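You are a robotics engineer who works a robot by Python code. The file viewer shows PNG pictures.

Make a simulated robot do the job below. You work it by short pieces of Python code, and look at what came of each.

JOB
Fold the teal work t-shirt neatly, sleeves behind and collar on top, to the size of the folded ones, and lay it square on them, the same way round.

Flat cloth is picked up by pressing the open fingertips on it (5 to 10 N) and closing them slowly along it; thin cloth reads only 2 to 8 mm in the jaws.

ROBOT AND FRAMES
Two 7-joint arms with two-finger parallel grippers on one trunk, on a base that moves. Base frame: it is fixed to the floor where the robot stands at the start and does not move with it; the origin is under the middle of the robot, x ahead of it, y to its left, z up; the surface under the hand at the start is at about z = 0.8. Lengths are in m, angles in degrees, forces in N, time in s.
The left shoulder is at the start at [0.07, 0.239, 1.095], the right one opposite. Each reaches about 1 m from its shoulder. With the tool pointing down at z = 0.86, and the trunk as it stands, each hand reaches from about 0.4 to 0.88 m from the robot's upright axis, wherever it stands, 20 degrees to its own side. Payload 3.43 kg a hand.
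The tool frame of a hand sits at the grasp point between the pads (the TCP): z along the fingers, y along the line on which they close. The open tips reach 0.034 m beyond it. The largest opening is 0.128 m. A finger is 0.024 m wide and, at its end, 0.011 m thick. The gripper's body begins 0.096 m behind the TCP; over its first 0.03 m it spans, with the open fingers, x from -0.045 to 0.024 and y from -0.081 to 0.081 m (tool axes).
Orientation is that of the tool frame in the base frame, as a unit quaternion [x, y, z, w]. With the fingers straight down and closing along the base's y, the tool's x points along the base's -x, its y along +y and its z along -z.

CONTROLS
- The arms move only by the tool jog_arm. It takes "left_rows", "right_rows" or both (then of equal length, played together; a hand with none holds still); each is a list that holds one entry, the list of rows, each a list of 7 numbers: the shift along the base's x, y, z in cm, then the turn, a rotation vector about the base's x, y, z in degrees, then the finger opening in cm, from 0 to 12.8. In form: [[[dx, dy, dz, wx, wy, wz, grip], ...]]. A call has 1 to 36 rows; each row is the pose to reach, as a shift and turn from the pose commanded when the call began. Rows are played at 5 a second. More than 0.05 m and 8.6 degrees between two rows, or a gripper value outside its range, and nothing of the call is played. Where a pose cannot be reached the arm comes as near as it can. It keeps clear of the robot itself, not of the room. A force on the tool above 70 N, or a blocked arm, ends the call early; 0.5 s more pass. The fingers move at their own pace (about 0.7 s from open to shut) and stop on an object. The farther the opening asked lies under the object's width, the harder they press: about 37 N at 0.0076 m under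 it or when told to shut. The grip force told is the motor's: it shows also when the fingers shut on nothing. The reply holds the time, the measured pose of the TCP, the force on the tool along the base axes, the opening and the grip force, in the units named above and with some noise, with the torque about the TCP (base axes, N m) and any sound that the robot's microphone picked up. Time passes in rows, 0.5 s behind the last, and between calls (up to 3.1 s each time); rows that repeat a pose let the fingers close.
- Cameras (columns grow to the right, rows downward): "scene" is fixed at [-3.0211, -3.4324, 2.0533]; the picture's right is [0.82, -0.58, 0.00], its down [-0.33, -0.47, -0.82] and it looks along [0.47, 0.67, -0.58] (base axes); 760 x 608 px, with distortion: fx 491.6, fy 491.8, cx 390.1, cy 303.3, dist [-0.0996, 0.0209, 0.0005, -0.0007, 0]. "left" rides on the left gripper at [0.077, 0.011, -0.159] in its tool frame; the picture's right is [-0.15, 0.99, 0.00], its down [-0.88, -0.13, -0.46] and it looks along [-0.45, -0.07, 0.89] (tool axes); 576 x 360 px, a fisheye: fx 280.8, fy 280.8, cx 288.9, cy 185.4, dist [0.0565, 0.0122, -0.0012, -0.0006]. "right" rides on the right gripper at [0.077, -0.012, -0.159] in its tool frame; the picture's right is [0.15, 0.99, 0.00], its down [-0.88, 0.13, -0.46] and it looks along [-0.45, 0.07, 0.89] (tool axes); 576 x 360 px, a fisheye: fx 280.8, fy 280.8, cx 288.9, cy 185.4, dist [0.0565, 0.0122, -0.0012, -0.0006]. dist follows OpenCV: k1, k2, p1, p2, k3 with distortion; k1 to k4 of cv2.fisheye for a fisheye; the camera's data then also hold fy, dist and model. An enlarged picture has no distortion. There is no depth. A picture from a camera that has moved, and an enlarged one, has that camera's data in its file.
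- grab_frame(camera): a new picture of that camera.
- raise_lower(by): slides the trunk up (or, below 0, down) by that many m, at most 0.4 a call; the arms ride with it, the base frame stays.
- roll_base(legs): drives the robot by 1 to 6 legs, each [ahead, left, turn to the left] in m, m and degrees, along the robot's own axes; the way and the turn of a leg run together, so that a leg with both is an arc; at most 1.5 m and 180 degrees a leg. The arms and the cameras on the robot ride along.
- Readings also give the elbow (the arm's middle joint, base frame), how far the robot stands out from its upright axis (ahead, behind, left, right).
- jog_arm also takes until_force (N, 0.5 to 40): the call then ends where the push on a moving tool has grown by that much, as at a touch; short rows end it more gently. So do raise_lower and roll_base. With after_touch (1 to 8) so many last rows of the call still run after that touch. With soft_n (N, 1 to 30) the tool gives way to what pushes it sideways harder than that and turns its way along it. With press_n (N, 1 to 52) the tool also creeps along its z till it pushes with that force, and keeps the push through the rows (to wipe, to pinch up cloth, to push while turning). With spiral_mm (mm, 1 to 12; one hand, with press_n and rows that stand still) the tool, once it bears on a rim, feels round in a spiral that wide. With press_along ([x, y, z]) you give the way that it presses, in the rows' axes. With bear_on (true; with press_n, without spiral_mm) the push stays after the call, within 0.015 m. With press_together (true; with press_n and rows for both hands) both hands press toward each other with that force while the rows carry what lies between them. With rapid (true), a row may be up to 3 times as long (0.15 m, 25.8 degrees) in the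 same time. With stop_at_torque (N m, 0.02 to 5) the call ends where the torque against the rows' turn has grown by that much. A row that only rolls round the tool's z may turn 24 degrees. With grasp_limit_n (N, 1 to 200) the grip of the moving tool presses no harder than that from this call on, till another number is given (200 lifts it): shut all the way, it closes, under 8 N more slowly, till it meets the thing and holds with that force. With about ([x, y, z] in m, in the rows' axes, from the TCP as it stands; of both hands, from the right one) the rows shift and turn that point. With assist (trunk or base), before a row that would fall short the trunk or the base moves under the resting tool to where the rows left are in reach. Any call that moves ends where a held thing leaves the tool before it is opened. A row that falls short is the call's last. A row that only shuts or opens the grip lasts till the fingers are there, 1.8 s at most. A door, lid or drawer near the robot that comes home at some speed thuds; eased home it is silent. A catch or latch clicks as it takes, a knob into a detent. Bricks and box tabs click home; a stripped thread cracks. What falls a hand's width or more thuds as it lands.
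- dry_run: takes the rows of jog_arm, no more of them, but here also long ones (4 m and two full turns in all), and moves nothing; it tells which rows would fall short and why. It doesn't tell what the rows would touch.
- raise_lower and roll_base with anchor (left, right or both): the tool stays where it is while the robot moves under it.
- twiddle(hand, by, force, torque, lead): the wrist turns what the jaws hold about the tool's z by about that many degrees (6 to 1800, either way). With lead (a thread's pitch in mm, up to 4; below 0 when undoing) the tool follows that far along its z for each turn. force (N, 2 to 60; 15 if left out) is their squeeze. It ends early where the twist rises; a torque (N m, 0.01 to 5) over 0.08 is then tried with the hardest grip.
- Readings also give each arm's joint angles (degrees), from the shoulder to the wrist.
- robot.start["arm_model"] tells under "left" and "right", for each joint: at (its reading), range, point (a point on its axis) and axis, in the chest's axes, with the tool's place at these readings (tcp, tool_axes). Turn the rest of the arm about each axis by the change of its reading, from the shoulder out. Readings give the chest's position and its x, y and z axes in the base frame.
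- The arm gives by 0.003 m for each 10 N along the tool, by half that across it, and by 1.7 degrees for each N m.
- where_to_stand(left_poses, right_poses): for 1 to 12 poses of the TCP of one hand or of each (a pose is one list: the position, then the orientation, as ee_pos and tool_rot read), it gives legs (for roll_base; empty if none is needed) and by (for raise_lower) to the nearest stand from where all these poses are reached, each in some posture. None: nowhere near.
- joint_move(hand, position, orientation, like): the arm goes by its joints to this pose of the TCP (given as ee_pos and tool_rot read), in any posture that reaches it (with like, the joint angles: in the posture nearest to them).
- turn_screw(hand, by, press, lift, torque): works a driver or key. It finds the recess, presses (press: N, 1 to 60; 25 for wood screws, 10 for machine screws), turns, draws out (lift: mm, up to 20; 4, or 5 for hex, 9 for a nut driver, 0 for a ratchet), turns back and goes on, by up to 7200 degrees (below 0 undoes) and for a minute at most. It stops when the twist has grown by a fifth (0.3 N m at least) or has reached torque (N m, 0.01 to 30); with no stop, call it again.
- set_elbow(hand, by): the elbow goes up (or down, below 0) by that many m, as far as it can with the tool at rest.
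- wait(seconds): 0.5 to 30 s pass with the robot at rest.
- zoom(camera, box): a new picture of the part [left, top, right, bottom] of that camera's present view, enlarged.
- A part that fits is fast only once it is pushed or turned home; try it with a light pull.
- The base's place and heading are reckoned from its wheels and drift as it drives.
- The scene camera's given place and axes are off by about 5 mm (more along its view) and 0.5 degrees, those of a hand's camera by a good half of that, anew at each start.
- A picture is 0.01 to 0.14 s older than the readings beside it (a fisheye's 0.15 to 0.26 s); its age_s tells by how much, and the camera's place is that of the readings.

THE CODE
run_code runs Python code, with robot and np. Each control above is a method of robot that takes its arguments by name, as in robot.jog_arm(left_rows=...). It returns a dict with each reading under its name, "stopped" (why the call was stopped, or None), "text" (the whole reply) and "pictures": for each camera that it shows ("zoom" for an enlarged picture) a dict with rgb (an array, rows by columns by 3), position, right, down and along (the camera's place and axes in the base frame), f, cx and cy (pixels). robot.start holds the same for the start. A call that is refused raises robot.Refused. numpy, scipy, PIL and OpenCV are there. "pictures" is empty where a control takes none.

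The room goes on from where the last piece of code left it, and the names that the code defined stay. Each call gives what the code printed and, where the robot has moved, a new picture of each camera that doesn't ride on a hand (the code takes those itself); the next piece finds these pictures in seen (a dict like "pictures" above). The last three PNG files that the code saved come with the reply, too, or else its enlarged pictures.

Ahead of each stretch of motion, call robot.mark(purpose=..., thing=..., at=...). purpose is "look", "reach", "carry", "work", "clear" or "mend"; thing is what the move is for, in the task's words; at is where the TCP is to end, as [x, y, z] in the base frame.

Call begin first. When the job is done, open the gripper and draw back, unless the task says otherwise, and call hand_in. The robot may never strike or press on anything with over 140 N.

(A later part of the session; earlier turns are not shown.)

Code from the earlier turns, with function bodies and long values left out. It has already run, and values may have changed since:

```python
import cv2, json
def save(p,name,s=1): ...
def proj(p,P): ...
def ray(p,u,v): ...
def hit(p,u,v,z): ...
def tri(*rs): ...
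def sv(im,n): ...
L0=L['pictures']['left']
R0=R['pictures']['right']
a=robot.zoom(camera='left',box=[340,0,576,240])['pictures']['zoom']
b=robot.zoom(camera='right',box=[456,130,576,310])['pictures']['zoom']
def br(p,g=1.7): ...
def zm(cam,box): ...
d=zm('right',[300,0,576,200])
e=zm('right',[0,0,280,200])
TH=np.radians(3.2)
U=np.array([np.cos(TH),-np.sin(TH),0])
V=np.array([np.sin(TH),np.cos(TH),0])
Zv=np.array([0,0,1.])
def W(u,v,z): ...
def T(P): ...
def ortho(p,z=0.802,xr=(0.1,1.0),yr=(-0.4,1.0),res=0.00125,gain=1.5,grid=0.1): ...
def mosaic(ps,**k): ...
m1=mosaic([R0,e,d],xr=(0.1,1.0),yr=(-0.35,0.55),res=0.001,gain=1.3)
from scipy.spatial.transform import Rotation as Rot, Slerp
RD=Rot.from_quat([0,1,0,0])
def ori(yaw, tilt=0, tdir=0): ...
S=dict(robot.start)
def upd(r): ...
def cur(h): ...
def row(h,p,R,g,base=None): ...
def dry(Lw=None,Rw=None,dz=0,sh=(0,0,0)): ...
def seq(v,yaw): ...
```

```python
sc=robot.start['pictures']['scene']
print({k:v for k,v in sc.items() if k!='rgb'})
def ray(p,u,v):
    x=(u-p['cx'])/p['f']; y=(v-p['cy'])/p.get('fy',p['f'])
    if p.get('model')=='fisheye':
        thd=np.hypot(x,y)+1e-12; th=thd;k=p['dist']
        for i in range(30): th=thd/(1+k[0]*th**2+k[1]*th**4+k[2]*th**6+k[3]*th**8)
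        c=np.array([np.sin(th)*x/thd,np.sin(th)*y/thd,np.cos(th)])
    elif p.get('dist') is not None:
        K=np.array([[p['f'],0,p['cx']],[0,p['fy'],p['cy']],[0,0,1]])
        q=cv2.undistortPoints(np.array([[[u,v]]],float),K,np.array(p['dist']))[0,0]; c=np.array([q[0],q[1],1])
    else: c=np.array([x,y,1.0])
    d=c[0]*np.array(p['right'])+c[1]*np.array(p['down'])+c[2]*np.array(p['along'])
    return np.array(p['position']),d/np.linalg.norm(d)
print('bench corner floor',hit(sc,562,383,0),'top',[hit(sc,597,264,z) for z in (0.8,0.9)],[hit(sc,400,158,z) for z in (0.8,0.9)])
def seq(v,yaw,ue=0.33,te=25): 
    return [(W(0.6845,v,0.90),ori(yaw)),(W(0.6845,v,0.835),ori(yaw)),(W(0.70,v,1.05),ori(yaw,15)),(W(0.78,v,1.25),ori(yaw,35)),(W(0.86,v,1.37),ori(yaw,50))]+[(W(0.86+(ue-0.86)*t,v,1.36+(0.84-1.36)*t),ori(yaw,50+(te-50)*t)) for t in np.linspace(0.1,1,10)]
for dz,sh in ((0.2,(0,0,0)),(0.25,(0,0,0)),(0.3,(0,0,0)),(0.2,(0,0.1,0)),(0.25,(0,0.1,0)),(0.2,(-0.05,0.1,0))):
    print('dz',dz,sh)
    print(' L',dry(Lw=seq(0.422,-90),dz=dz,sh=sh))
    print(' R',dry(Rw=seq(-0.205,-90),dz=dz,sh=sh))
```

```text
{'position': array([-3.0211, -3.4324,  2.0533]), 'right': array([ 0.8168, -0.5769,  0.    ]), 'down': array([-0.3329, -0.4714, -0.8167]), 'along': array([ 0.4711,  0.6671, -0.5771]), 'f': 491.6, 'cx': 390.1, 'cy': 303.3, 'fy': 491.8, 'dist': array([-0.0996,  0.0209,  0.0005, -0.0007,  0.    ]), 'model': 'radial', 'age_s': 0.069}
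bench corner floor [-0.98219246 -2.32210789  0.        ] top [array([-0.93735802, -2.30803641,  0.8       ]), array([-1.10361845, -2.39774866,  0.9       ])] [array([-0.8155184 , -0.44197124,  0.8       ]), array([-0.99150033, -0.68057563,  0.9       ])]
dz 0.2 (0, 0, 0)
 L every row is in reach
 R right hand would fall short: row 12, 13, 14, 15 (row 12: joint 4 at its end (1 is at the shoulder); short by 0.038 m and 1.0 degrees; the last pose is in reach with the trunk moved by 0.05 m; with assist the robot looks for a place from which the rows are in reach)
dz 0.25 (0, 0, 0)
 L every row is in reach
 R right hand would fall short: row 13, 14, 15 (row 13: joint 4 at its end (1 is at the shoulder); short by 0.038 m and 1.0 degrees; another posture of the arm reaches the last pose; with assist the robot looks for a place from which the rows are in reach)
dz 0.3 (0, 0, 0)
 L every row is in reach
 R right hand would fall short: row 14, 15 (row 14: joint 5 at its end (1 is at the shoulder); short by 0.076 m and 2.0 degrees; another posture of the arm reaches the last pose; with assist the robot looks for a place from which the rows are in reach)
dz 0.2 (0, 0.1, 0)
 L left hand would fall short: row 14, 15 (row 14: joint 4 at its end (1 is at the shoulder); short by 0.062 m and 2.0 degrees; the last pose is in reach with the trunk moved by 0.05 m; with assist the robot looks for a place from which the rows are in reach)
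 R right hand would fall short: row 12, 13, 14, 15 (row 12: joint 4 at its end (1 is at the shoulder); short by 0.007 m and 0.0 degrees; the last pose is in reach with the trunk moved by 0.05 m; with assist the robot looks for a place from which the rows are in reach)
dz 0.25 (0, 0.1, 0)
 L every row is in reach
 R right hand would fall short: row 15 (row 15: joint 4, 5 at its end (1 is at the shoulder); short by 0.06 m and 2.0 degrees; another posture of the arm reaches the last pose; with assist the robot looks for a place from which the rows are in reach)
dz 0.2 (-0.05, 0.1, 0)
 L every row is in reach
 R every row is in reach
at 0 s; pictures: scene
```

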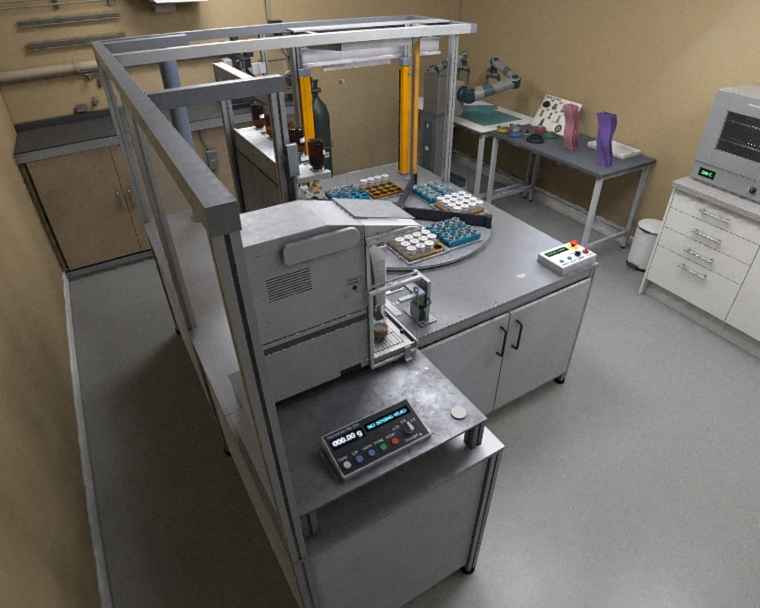

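```python
def brief(r):
    upd(r)
    print('t',r.get('time'),'stopped',r.get('stopped'))
    for h in('left','right'):
        if h+'_ee_pos' in r:
            print(' ',h,'uvz',T(r[h+'_ee_pos']).round(4),'F',r[h+'_wrist_force'],'gap',r[h+'_finger_gap'],'gf',r[h+'_finger_force'],'q',r.get(h+'_joint angles'),'elb',r.get(h+'_elbow'))
    print('  base',r.get('robot x, y, heading'),'chest',r.get('chest position'),r.get('stands out'))
    return r
robot.mark(purpose='reach',thing='teal work t-shirt',at=[float(x) for x in W(0.6845,0.422,0.835)])
r=brief(robot.roll_base(legs=[[-0.05,0.10,0]]))
print(r['text'][:300]); print(r['pictures'].keys())
def gf(c): return robot.grab_frame(camera=c)['pictures'][c]
L1=gf('left');R1=gf('right')
sv(ortho(R1,xr=(0.1,1.0),yr=(-0.35,0.55),res=0.001),'a.png')
sv(ortho(L1,xr=(0.1,1.0),yr=(0.0,0.95),res=0.001),'b.png')
```

```text
t 1.9 stopped None
  left uvz [0.5196 0.5497 1.0631] F [-0.5, 0.6, 0.0] gap 0.128 gf 0.1 q [100.9, 55.2, -73.5, 89.5, 96.7, -115.3, 36.8] elb [0.2829, 0.674, 1.155]
  right uvz [0.4657 0.0562 1.078 ] F [0.1, -0.4, 0.1] gap 0.128 gf 0.1 q [103.9, 23.9, -72.7, 105.0, -71.1, 108.3, -93.9] elb [0.411, -0.284, 1.201]
  base [-0.0499, 0.1006, -0.1] chest [-0.0449, 0.1002, 1.0945] [0.66, 0.3, 0.65, 0.46]
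time: 1.9
left_ee_pos: [0.5495, 0.5198, 1.0631]
left_tool_rot: [-0.002, 1.0, -0.002, -0.003]
left_wrist_force: [-0.5, 0.6, 0.0]
left_ft_torque: [-0.11, -0.08, 0.0]
left_finger_gap: 0.128
left_finger_force: 0.1
left_joint angles: [100.9, 55.2, -73.5, 89.5, 96.7, -115.3, 36.8]
left_elbow: [0.2829, 0.6
dict_keys([])
at 2 s; pictures: scene, a.png, b.png
```

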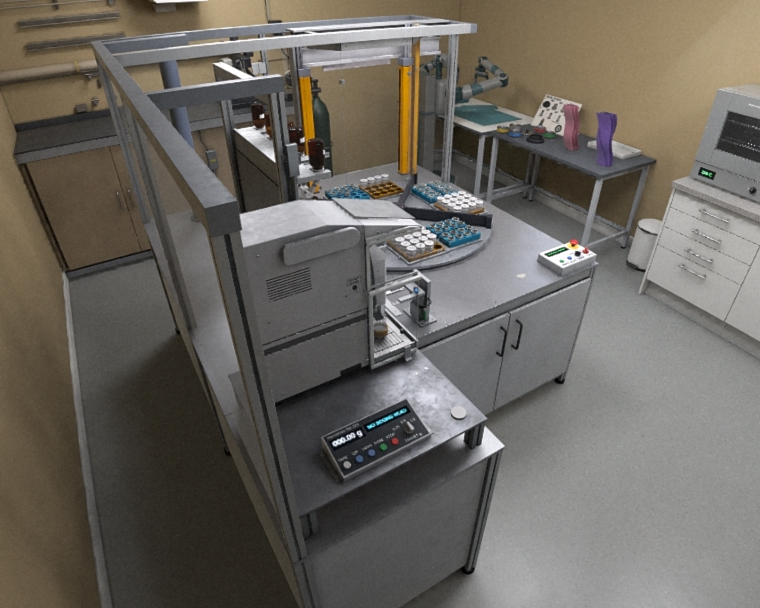

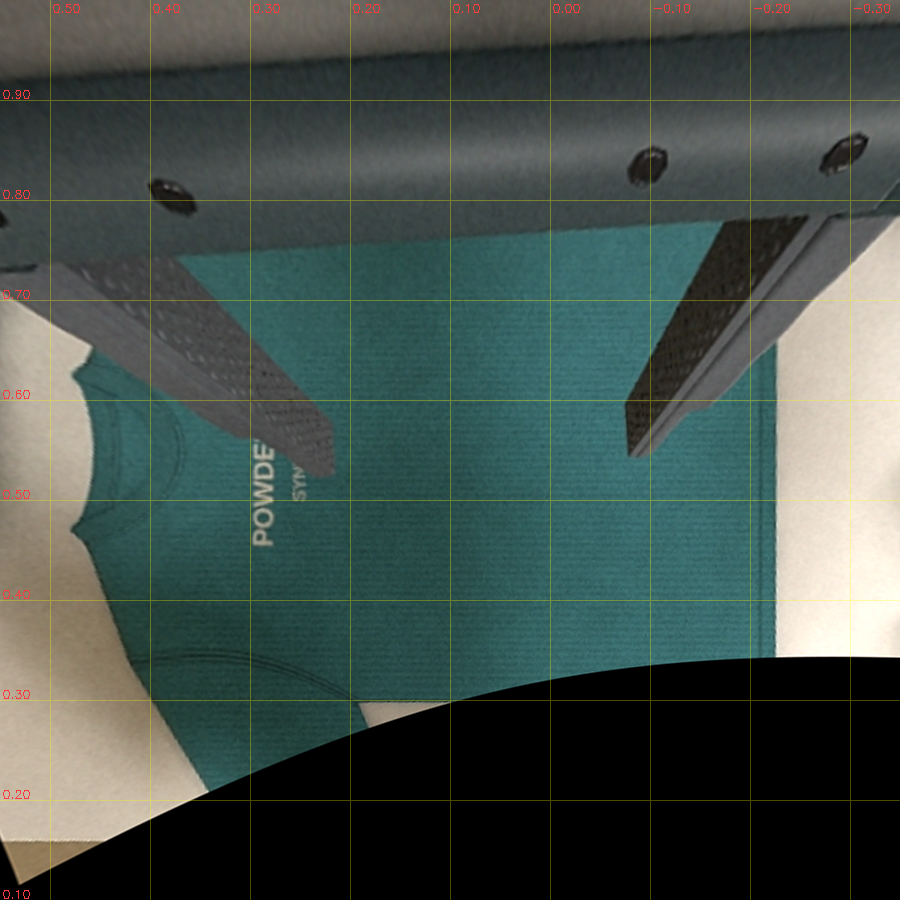

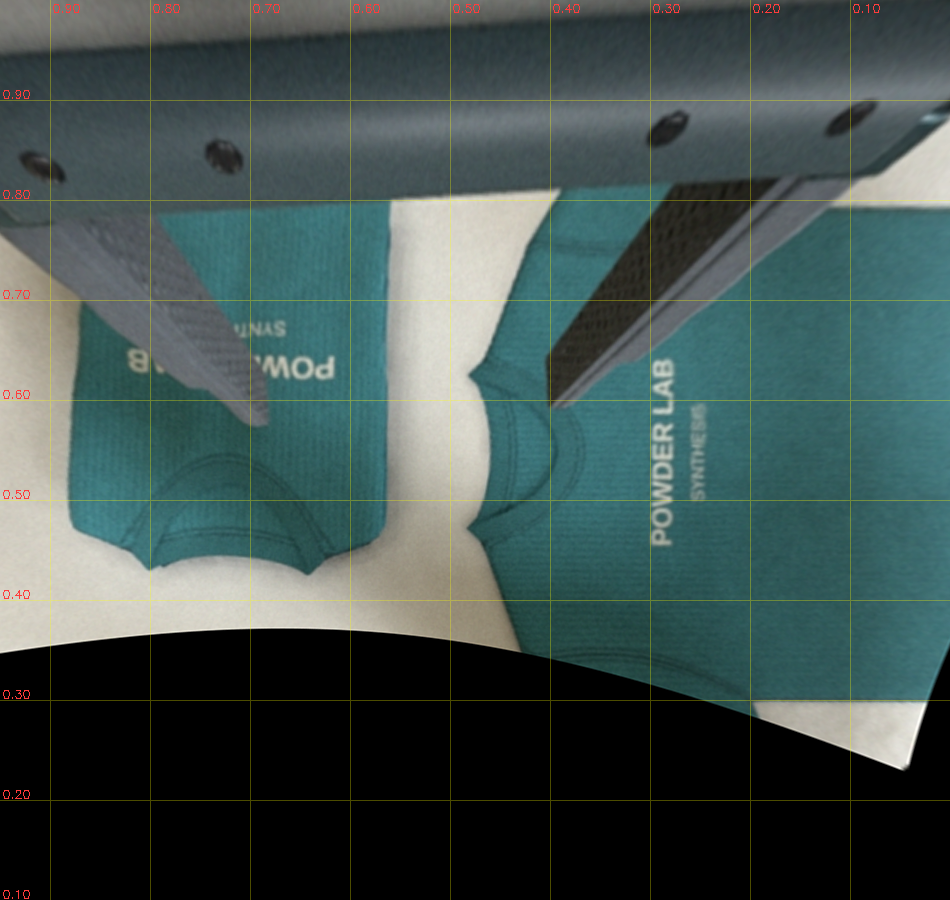

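```python
from scipy.interpolate import PchipInterpolator, CubicSpline
CMD={}
def curc(h): return CMD[h] if h in CMD else cur(h)
def path(h,wps,n,ease=True,ts=None,g0=None):
    # wps: list of (pos,Rot,grip cm); returns n absolute samples
    p0,R0_=curc(h); g0=S[h+'_finger_gap']*100 if g0 is None else g0
    P=np.array([p0]+[w[0] for w in wps]); Rs=Rot.concatenate([R0_]+[w[1] for w in wps]); G=np.array([g0]+[w[2] for w in wps],float)
    if ts is None:
        d=np.linalg.norm(np.diff(P,axis=0),axis=1)/0.05
        a_=np.degrees((Rs[1:]*Rs[:-1].inv()).magnitude())/8.6
        s=np.r_[0,np.cumsum(np.maximum(np.maximum(d,a_),1e-3))]; s/=s[-1]
    else: s=np.r_[0,ts]
    t=np.arange(1,n+1)/n
    if ease:
        k=0.18; vm=1/(1-k)
        t=np.where(t<k,vm*t*t/(2*k),np.where(t>1-k,1-vm*(1-t)**2/(2*k),vm*(t-k/2)))
    t=np.clip(t,0,1)
    pp=PchipInterpolator(s,P)(t); rr=Slerp(s,Rs)(t); gg=np.interp(t,s,G)
    return [(pp[i],rr[i],float(np.clip(gg[i],0,12.8))) for i in range(n)]
def torows(h,smp): 
    b=curc(h); return [[[float(x) for x in row(h,p,R,g,b)] for p,R,g in smp]]
def stepmax(h,smp):
    p0,R0_=curc(h); P=np.array([p0]+[s[0] for s in smp]); Rs=Rot.concatenate([R0_]+[s[1] for s in smp])
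    return round(float(np.linalg.norm(np.diff(P,axis=0),axis=1).max()),4), round(float(np.degrees((Rs[1:]*Rs[:-1].inv()).magnitude()).max()),2)
def go(Ls=None,Rs=None,test=False,check=True,**kw):
    k={}
    if Ls: k['left_rows']=torows('left',Ls)
    if Rs: k['right_rows']=torows('right',Rs)
    if test or check:
        t=robot.dry_run(**k)['text']
        if test or 'short' in t:
            print('steps',[stepmax(h,s) for h,s in(('left',Ls),('right',Rs)) if s],t); 
            return None
    r=brief(robot.jog_arm(**k,**kw))
    for h,s in(('left',Ls),('right',Rs)):
        if s:
            if r['stopped'] is None and 'press_n' not in kw and 'until_force' not in kw and np.linalg.norm(np.array(r[h+'_ee_pos'])-s[-1][0])<0.005: CMD[h]=(s[-1][0],s[-1][1])
            else: CMD.pop(h,None)
    return r
def mark(purpose,thing,p): robot.mark(purpose=purpose,thing=thing,at=[float(x) for x in p])
UF=0.6825; VL=0.421; VR=-0.205
Ls=path('left',[(W(0.665,VL+0.015,0.93),ori(-80),6.5),(W(UF,VL,0.852),ori(-90),6)],16,ts=[0.78,1])
Rs=path('right',[(W(0.665,VR+0.02,0.93),ori(-80),6.5),(W(UF,VR,0.852),ori(-90),6)],16,ts=[0.78,1])
print(stepmax('left',Ls),stepmax('right',Rs))
mark('reach','teal work t-shirt',W(UF,VL,0.835))
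r=go(Ls,Rs)
def hands(g=1.6,s=1.6):
    global Lp,Rp
    Lp=gf('left');Rp=gf('right')
    im=np.vstack([br(Lp,g),br(Rp,g)]); im=cv2.resize(im,None,fx=s,fy=s,interpolation=cv2.INTER_CUBIC); sv(im,'hands.png')
def scn(box=[420,40,560,152],g=1.3):
    global Zp
    Zp=zm('scene',box); sv(br(Zp,g),'scn.png')
hands();scn()
```

```text
(0.0266, 8.15) (0.042, 8.15)
t 6.6 stopped None
  left uvz [0.6811 0.4202 0.854 ] F [-0.4, 3.9, -1.2] gap 0.061 gf 0.1 q [89.8, 32.3, -89.7, 65.9, 89.7, -89.8, -59.7] elb [0.399, 0.541, 1.093]
  right uvz [ 0.6809 -0.2054  0.8533] F [1.4, -2.8, 2.3] gap 0.0608 gf 0.0 q [93.6, 41.4, -96.8, 74.6, -86.5, 86.3, -53.7] elb [0.364, -0.398, 1.112]
  base [-0.0499, 0.1005, -0.1] chest [-0.0442, 0.0991, 1.0937] [0.82, 0.3, 0.51, 0.58]
at 7 s; pictures: scene, hands.png, scn.png
```

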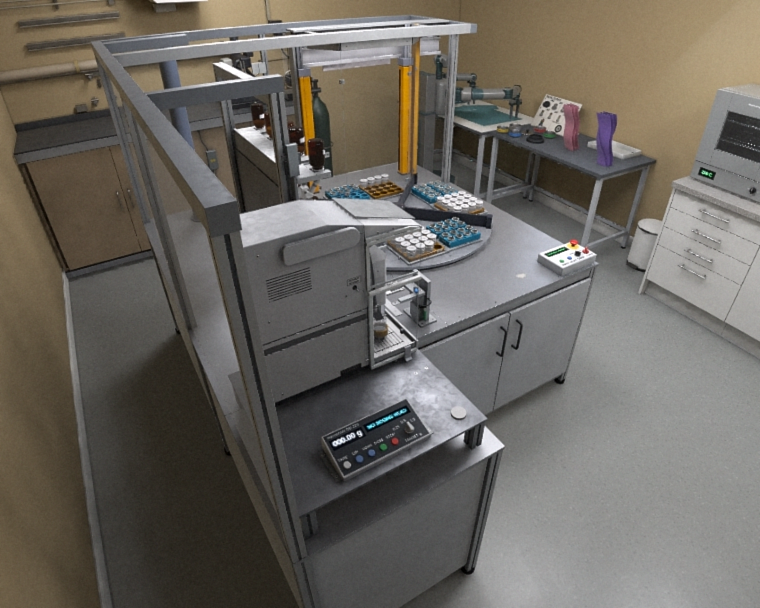

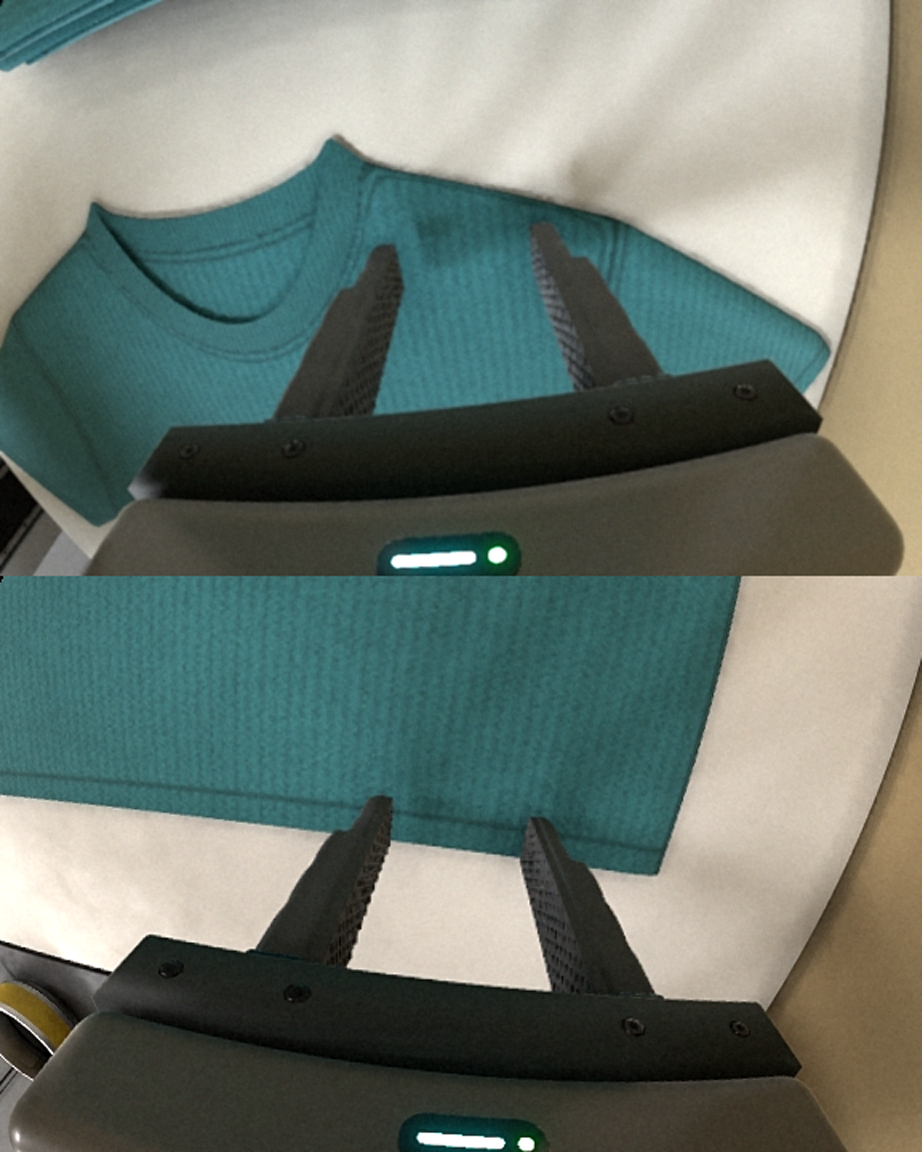

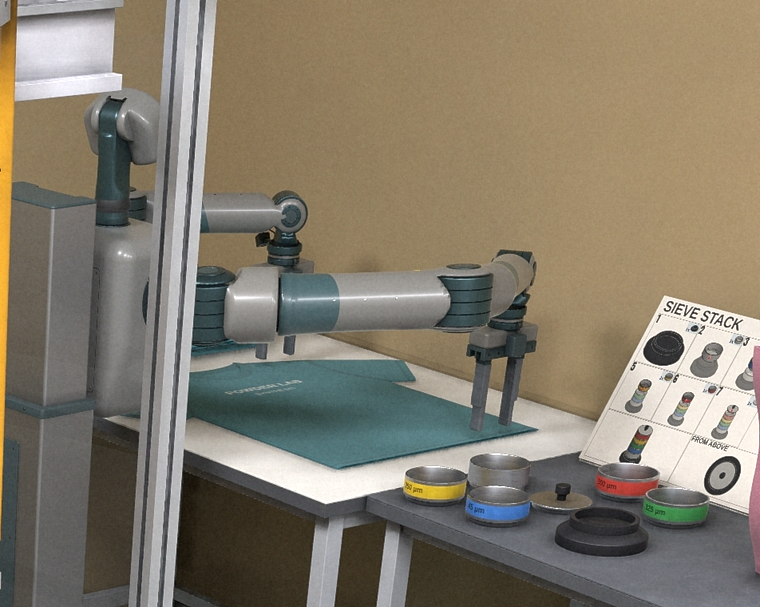

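```python
def tipbox(im,h,xr,yr,res,g=None,p=None,R=None):
    if p is None: p,R=cur(h)
    g=S[h+'_finger_gap'] if g is None else g
    for s in(-1,1):
        pts=[T(p+R.apply([x,s*(g/2+y),0.034])) for x,y in((-.012,0),(.012,0),(.012,.011),(-.012,.011))]
        q=np.array([[(yr[1]-t[1])/res,(xr[1]-t[0])/res] for t in pts]).round().astype(np.int32)
        cv2.polylines(im,[q],True,(255,0,255),1)
    return im
def local(h,p,c=None,rad=0.12,res=0.0005,z=0.803,gain=1.6):
    c=T(cur(h)[0]) if c is None else c
    xr=(c[0]-rad,c[0]+rad);yr=(c[1]-rad,c[1]+rad)
    return tipbox(ortho(p,z=z,xr=xr,yr=yr,res=res,grid=0.05,gain=gain),h,xr,yr,res)[:int(2*rad/res)-1,:int(2*rad/res)-1]
sv(np.hstack([local('left',Lp),local('right',Rp)]),'a.png')
def still(h,gs,dz=None):
    p,R=curc(h); dz=[0]*len(gs) if dz is None else dz
    return [(p+np.array([0,0,d_]),R,g) for g,d_ in zip(gs,dz)]
dzs=[-0.003,-0.006,-0.007,-0.007,-0.007,-0.007,-0.007]
r=go(still('left',[6]*7,dzs),still('right',[6]*7,dzs),press_n=8)
print(r['text'][:400])
hands()
```

```text
t 9.1 stopped None
  left uvz [0.6814 0.4196 0.8357] F [0.3, 4.9, 8.9] gap 0.0599 gf 0.1 q [88.2, 31.9, -89.6, 65.2, 88.8, -88.7, -60.0] elb [0.4, 0.539, 1.082]
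  right uvz [ 0.681  -0.2064  0.8411] F [1.3, -3.5, 2.6] gap 0.0599 gf 0.0 q [92.5, 41.3, -96.9, 74.2, -86.9, 85.4, -53.9] elb [0.364, -0.398, 1.105]
  base [-0.0498, 0.1005, -0.1] chest [-0.0452, 0.0987, 1.0937] [0.82, 0.3, 0.51, 0.58]
time: 9.1
left_ee_pos: [0.7038, 0.3809, 0.8357]
left_tool_rot: [0.727, 0.687, -0.001, -0.001]
left_wrist_force: [0.3, 4.9, 8.9]
left_mean force: [-0.37, 5.07, 8.3]
left_ft_torque: [-0.85, -0.04, -0.03]
left_finger_gap: 0.0599
left_finger_force: 0.1
left_joint angles: [88.2, 31.9, -89.6, 65.2, 88.8, -88.7, -60.0]
left_elbow: [0.4, 0.539, 1.082]
right_ee_pos: [0.6684, -0.2441, 0.8411]
right_tool_rot
at 9 s; pictures: scene, a.png, hands.png
```

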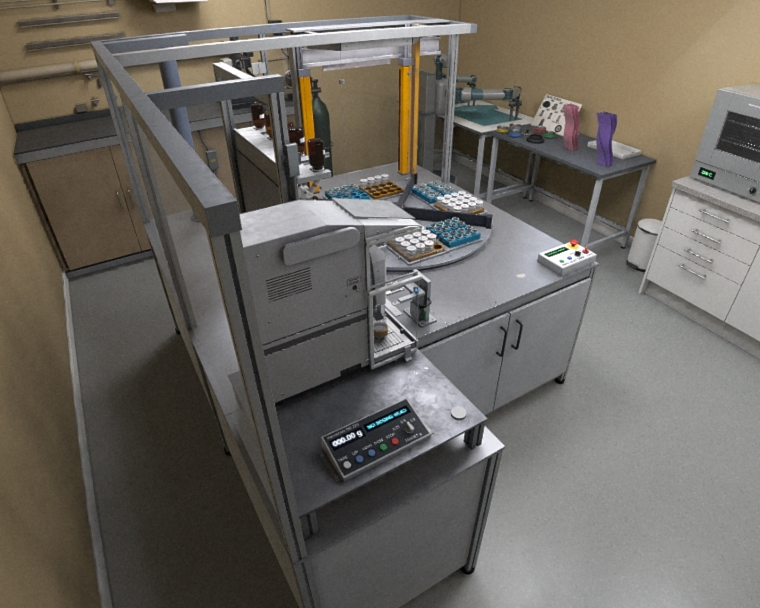

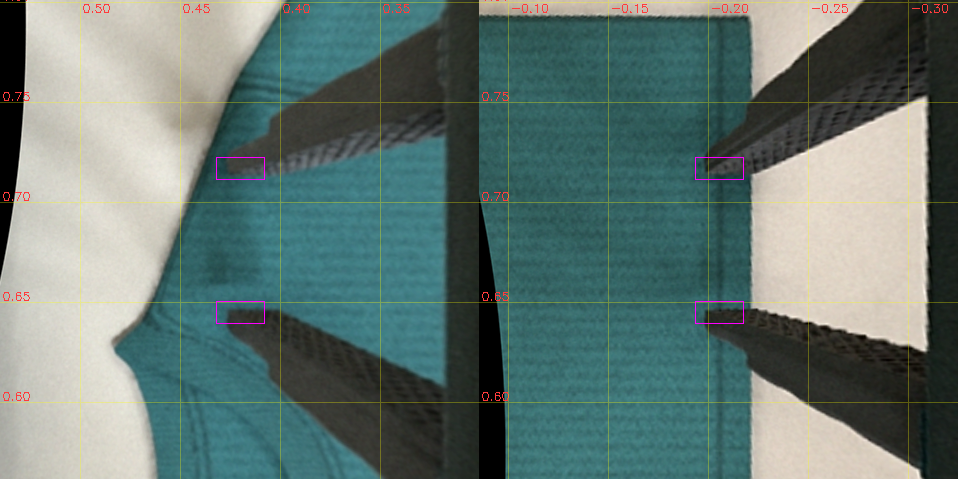

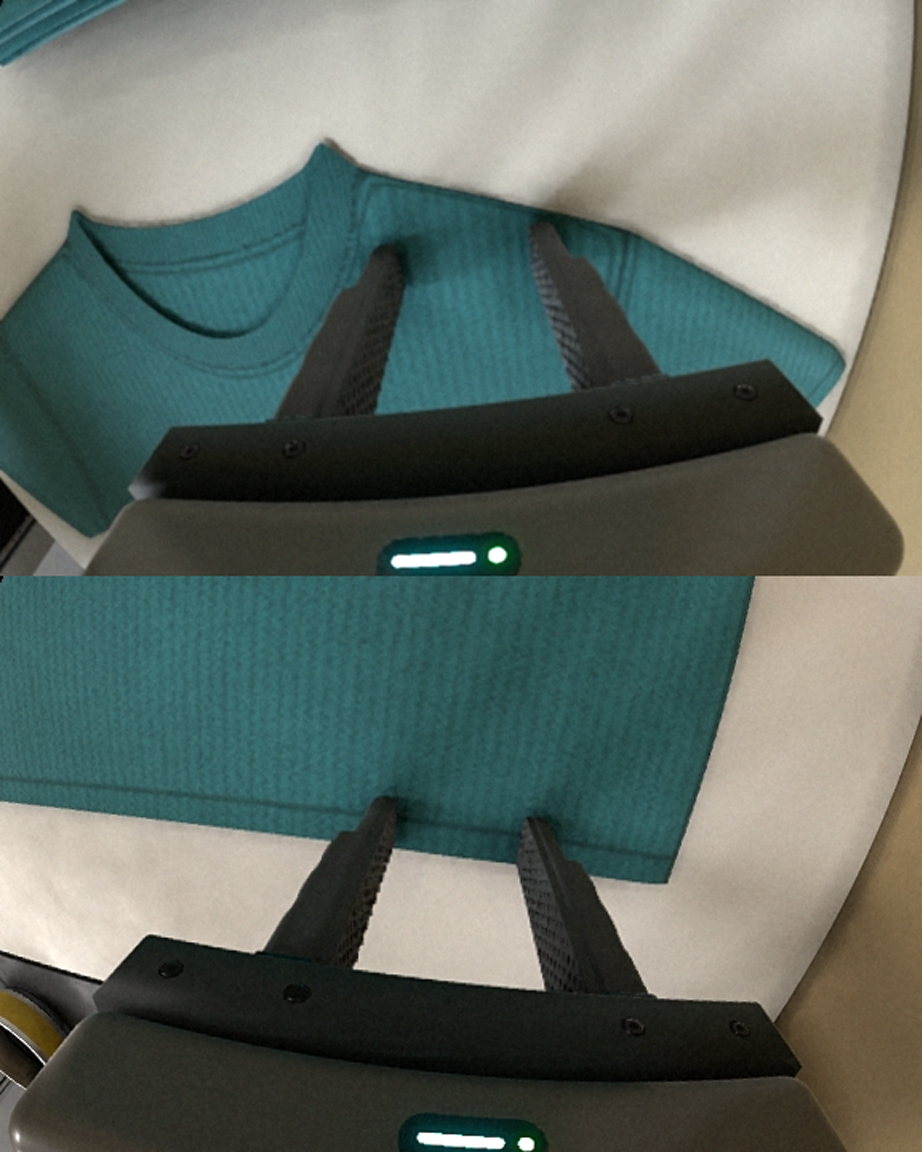

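```python
print(r['text'][400:900])
gs=[6]*5+list(np.linspace(5.6,0,15))+[0,0]
n=len(gs)
r=go(still('left',gs),still('right',gs,[-0.002]+[-0.004]*(n-1)),press_n=8.5)
print({k:v for k,v in r.items() if 'mean' in k})
hands()
sv(np.hstack([br(zm('left',[200,60,400,260])),br(zm('right',[180,60,380,260]))]),'a.png')
```

```text
: [0.727, 0.686, -0.001, -0.001]
right_wrist_force: [1.3, -3.5, 2.6]
right_mean force: [1.28, -2.94, 2.23]
right_ft_torque: [0.6, 0.31, -0.01]
right_finger_gap: 0.0599
right_finger_force: 0.0
right_joint angles: [92.5, 41.3, -96.9, 74.2, -86.9, 85.4, -53.9]
right_elbow: [0.364, -0.398, 1.105]
left joints allow a turn about the tool's z of: [110.0, -230.0]
right joints allow a turn about the tool's z of: [220.0, -110.0]
trunk travel left (down, up): [-0.575, 0.365]
robot x, y, heading: [-0.0498, 
t 14.3 stopped None
  left uvz [0.6811 0.4197 0.8358] F [-0.2, 3.0, 8.9] gap 0.0042 gf 37.1 q [88.0, 32.1, -89.3, 65.5, 88.6, -88.4, -59.9] elb [0.399, 0.54, 1.081]
  right uvz [ 0.6804 -0.205   0.8372] F [1.9, -2.5, 7.7] gap 0.0034 gf 36.8 q [92.1, 41.2, -96.9, 74.4, -87.4, 85.0, -53.5] elb [0.365, -0.397, 1.103]
  base [-0.0498, 0.1005, -0.1] chest [-0.0459, 0.099, 1.0937] [0.82, 0.3, 0.51, 0.58]
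{'left_mean force': [-0.79, 3.76, 8.41], 'right_mean force': [0.89, -2.74, 8.11]}
at 14 s; pictures: scene, hands.png, a.png
```

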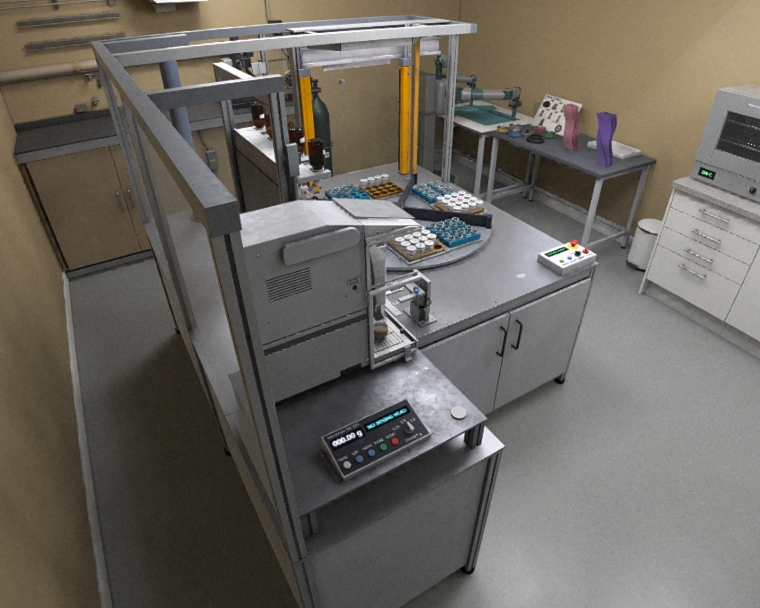

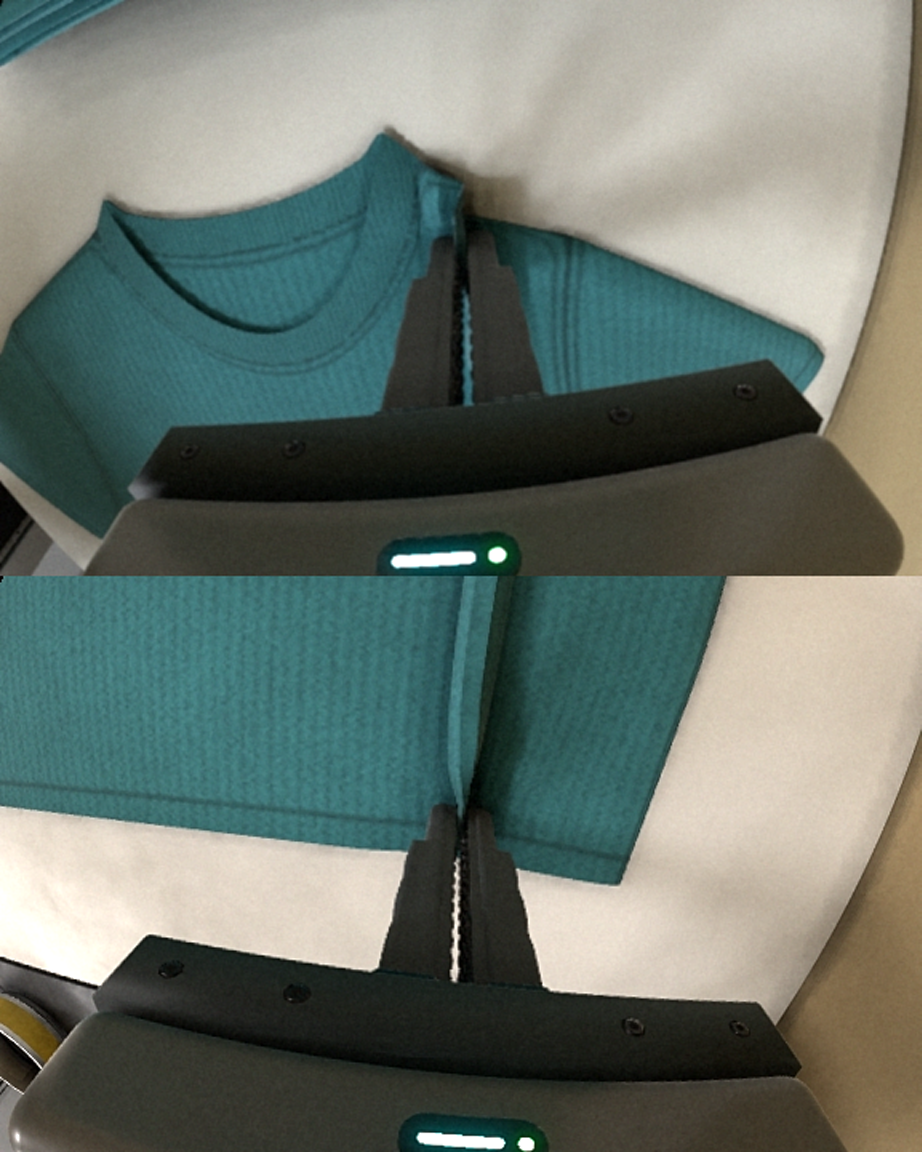

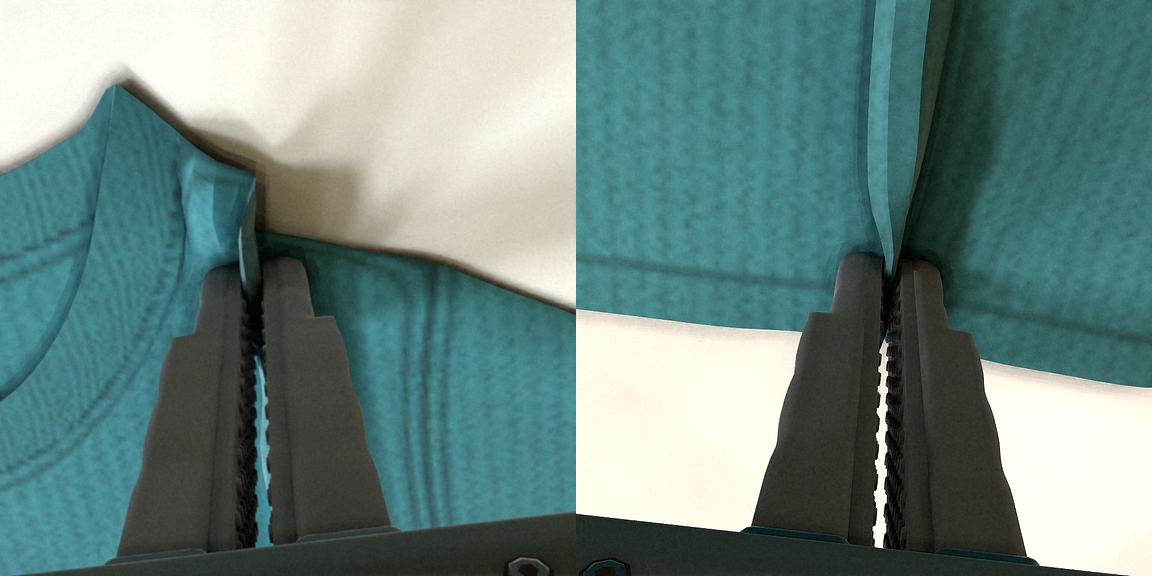

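```python
sv(np.hstack([local('left',Lp,rad=0.15),local('right',Rp,rad=0.15)]),'a.png')
mark('work','teal work t-shirt',W(UF,VL,1.036))
r=brief(robot.raise_lower(by=0.2)); CMD.clear()
hands();scn([425,35,555,139])
```

```text
t 17.4 stopped None
  left uvz [0.6811 0.4198 1.0299] F [-0.9, 3.4, -1.5] gap 0.0042 gf 36.9 q [87.9, 32.3, -89.9, 66.1, 88.8, -88.1, -59.5] elb [0.399, 0.541, 1.28]
  right uvz [ 0.6817 -0.2048  1.0337] F [1.3, -2.5, 0.7] gap 0.0034 gf 36.6 q [92.2, 41.4, -97.2, 74.8, -87.3, 84.7, -53.3] elb [0.364, -0.398, 1.302]
  base [-0.0498, 0.1005, -0.1] chest [-0.043, 0.0991, 1.293] [0.82, 0.3, 0.51, 0.58]
at 18 s; pictures: scene, a.png, hands.png, scn.png
```

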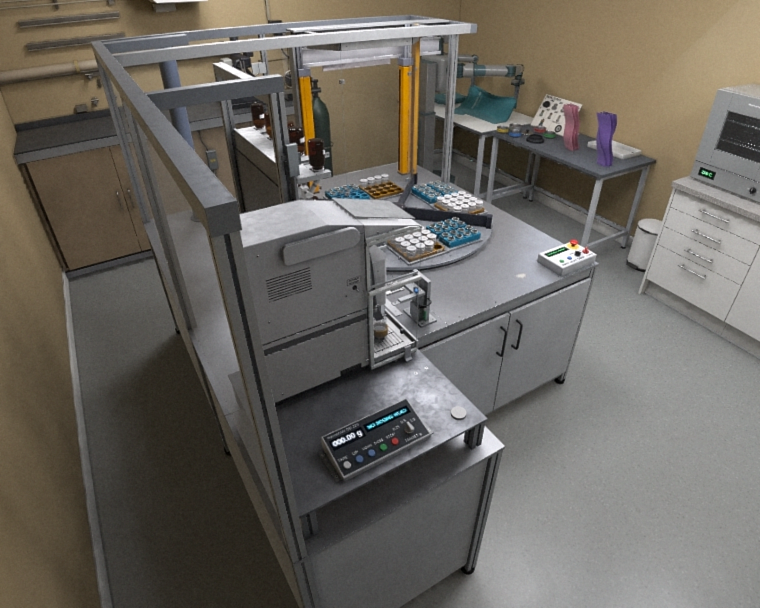

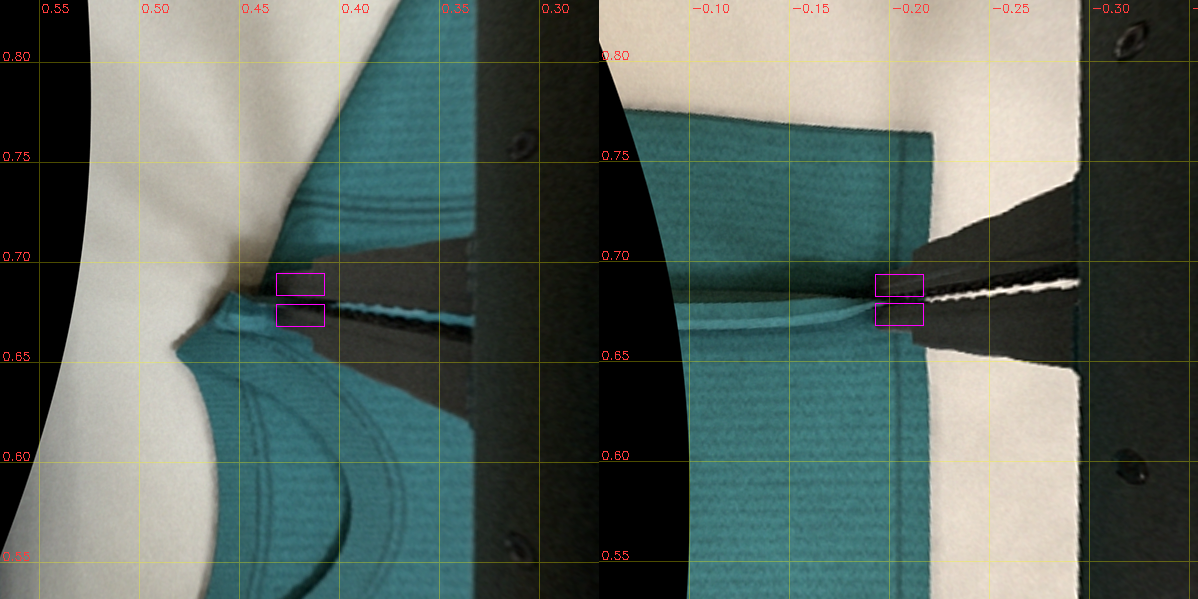

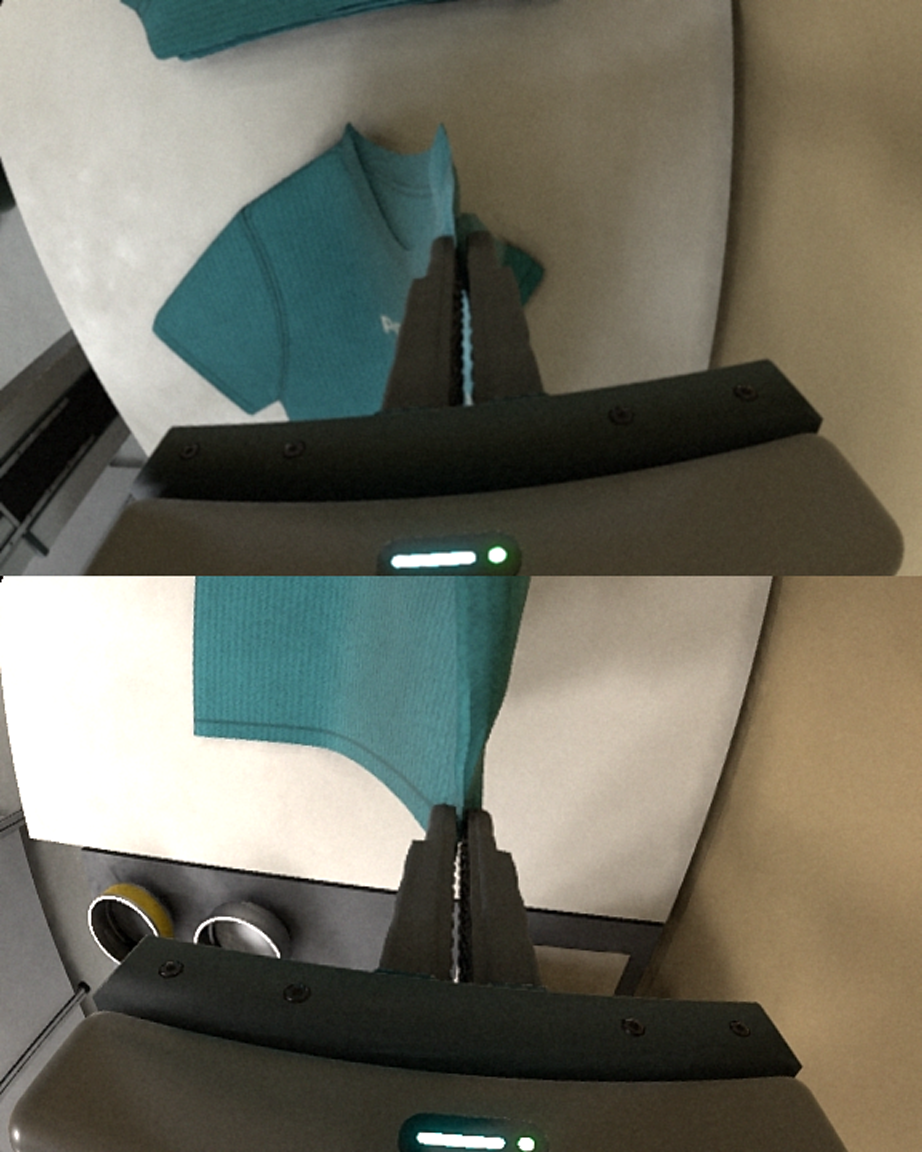

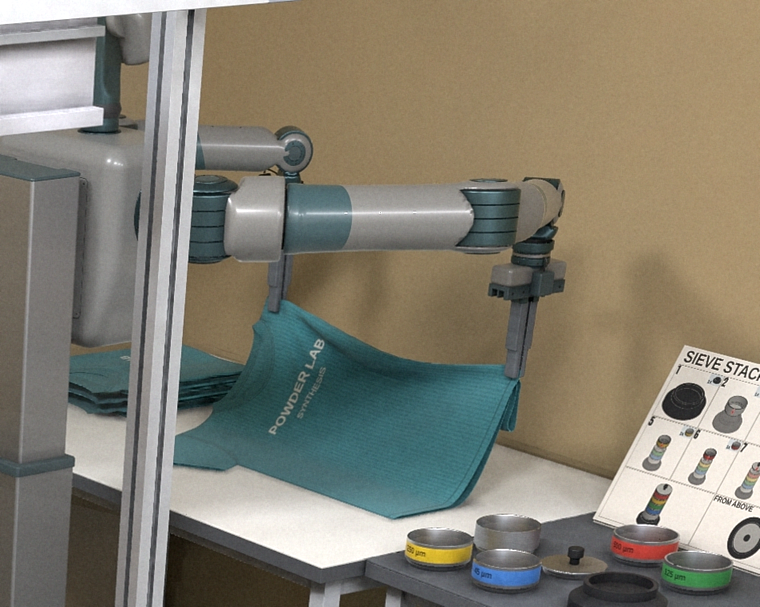

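```python
sv(br(zm('scene',[480,85,530,125]),1.5),'a.png')
VL2=0.427;VR2=-0.211
def lift(v): return [(W(0.73,v,1.16),ori(-90,18),0),(W(0.80,v,1.30),ori(-90,38),0),(W(0.855,v,1.385),ori(-90,50),0)]
Ls=path('left',lift(VL2),16,g0=0);Rs=path('right',lift(VR2),16,g0=0)
mark('work','teal work t-shirt',W(0.855,VL2,1.385))
r=go(Ls,Rs)
hands();scn([425,25,565,137])
```

```text
t 21.7 stopped None
  left uvz [0.8553 0.4268 1.3852] F [-0.2, 1.6, 0.5] gap 0.0039 gf 37.2 q [105.9, 26.8, -79.2, 53.1, 70.6, -66.6, -65.6] elb [0.399, 0.504, 1.41]
  right uvz [ 0.8555 -0.2121  1.3852] F [0.4, -0.6, -0.8] gap 0.0034 gf 36.9 q [110.1, 36.8, -87.7, 63.2, -107.5, 66.5, -58.0] elb [0.361, -0.37, 1.422]
  base [-0.0499, 0.1005, -0.1] chest [-0.0427, 0.0989, 1.2953] [0.96, 0.3, 0.48, 0.54]
at 23 s; pictures: scene, a.png, hands.png, scn.png
```

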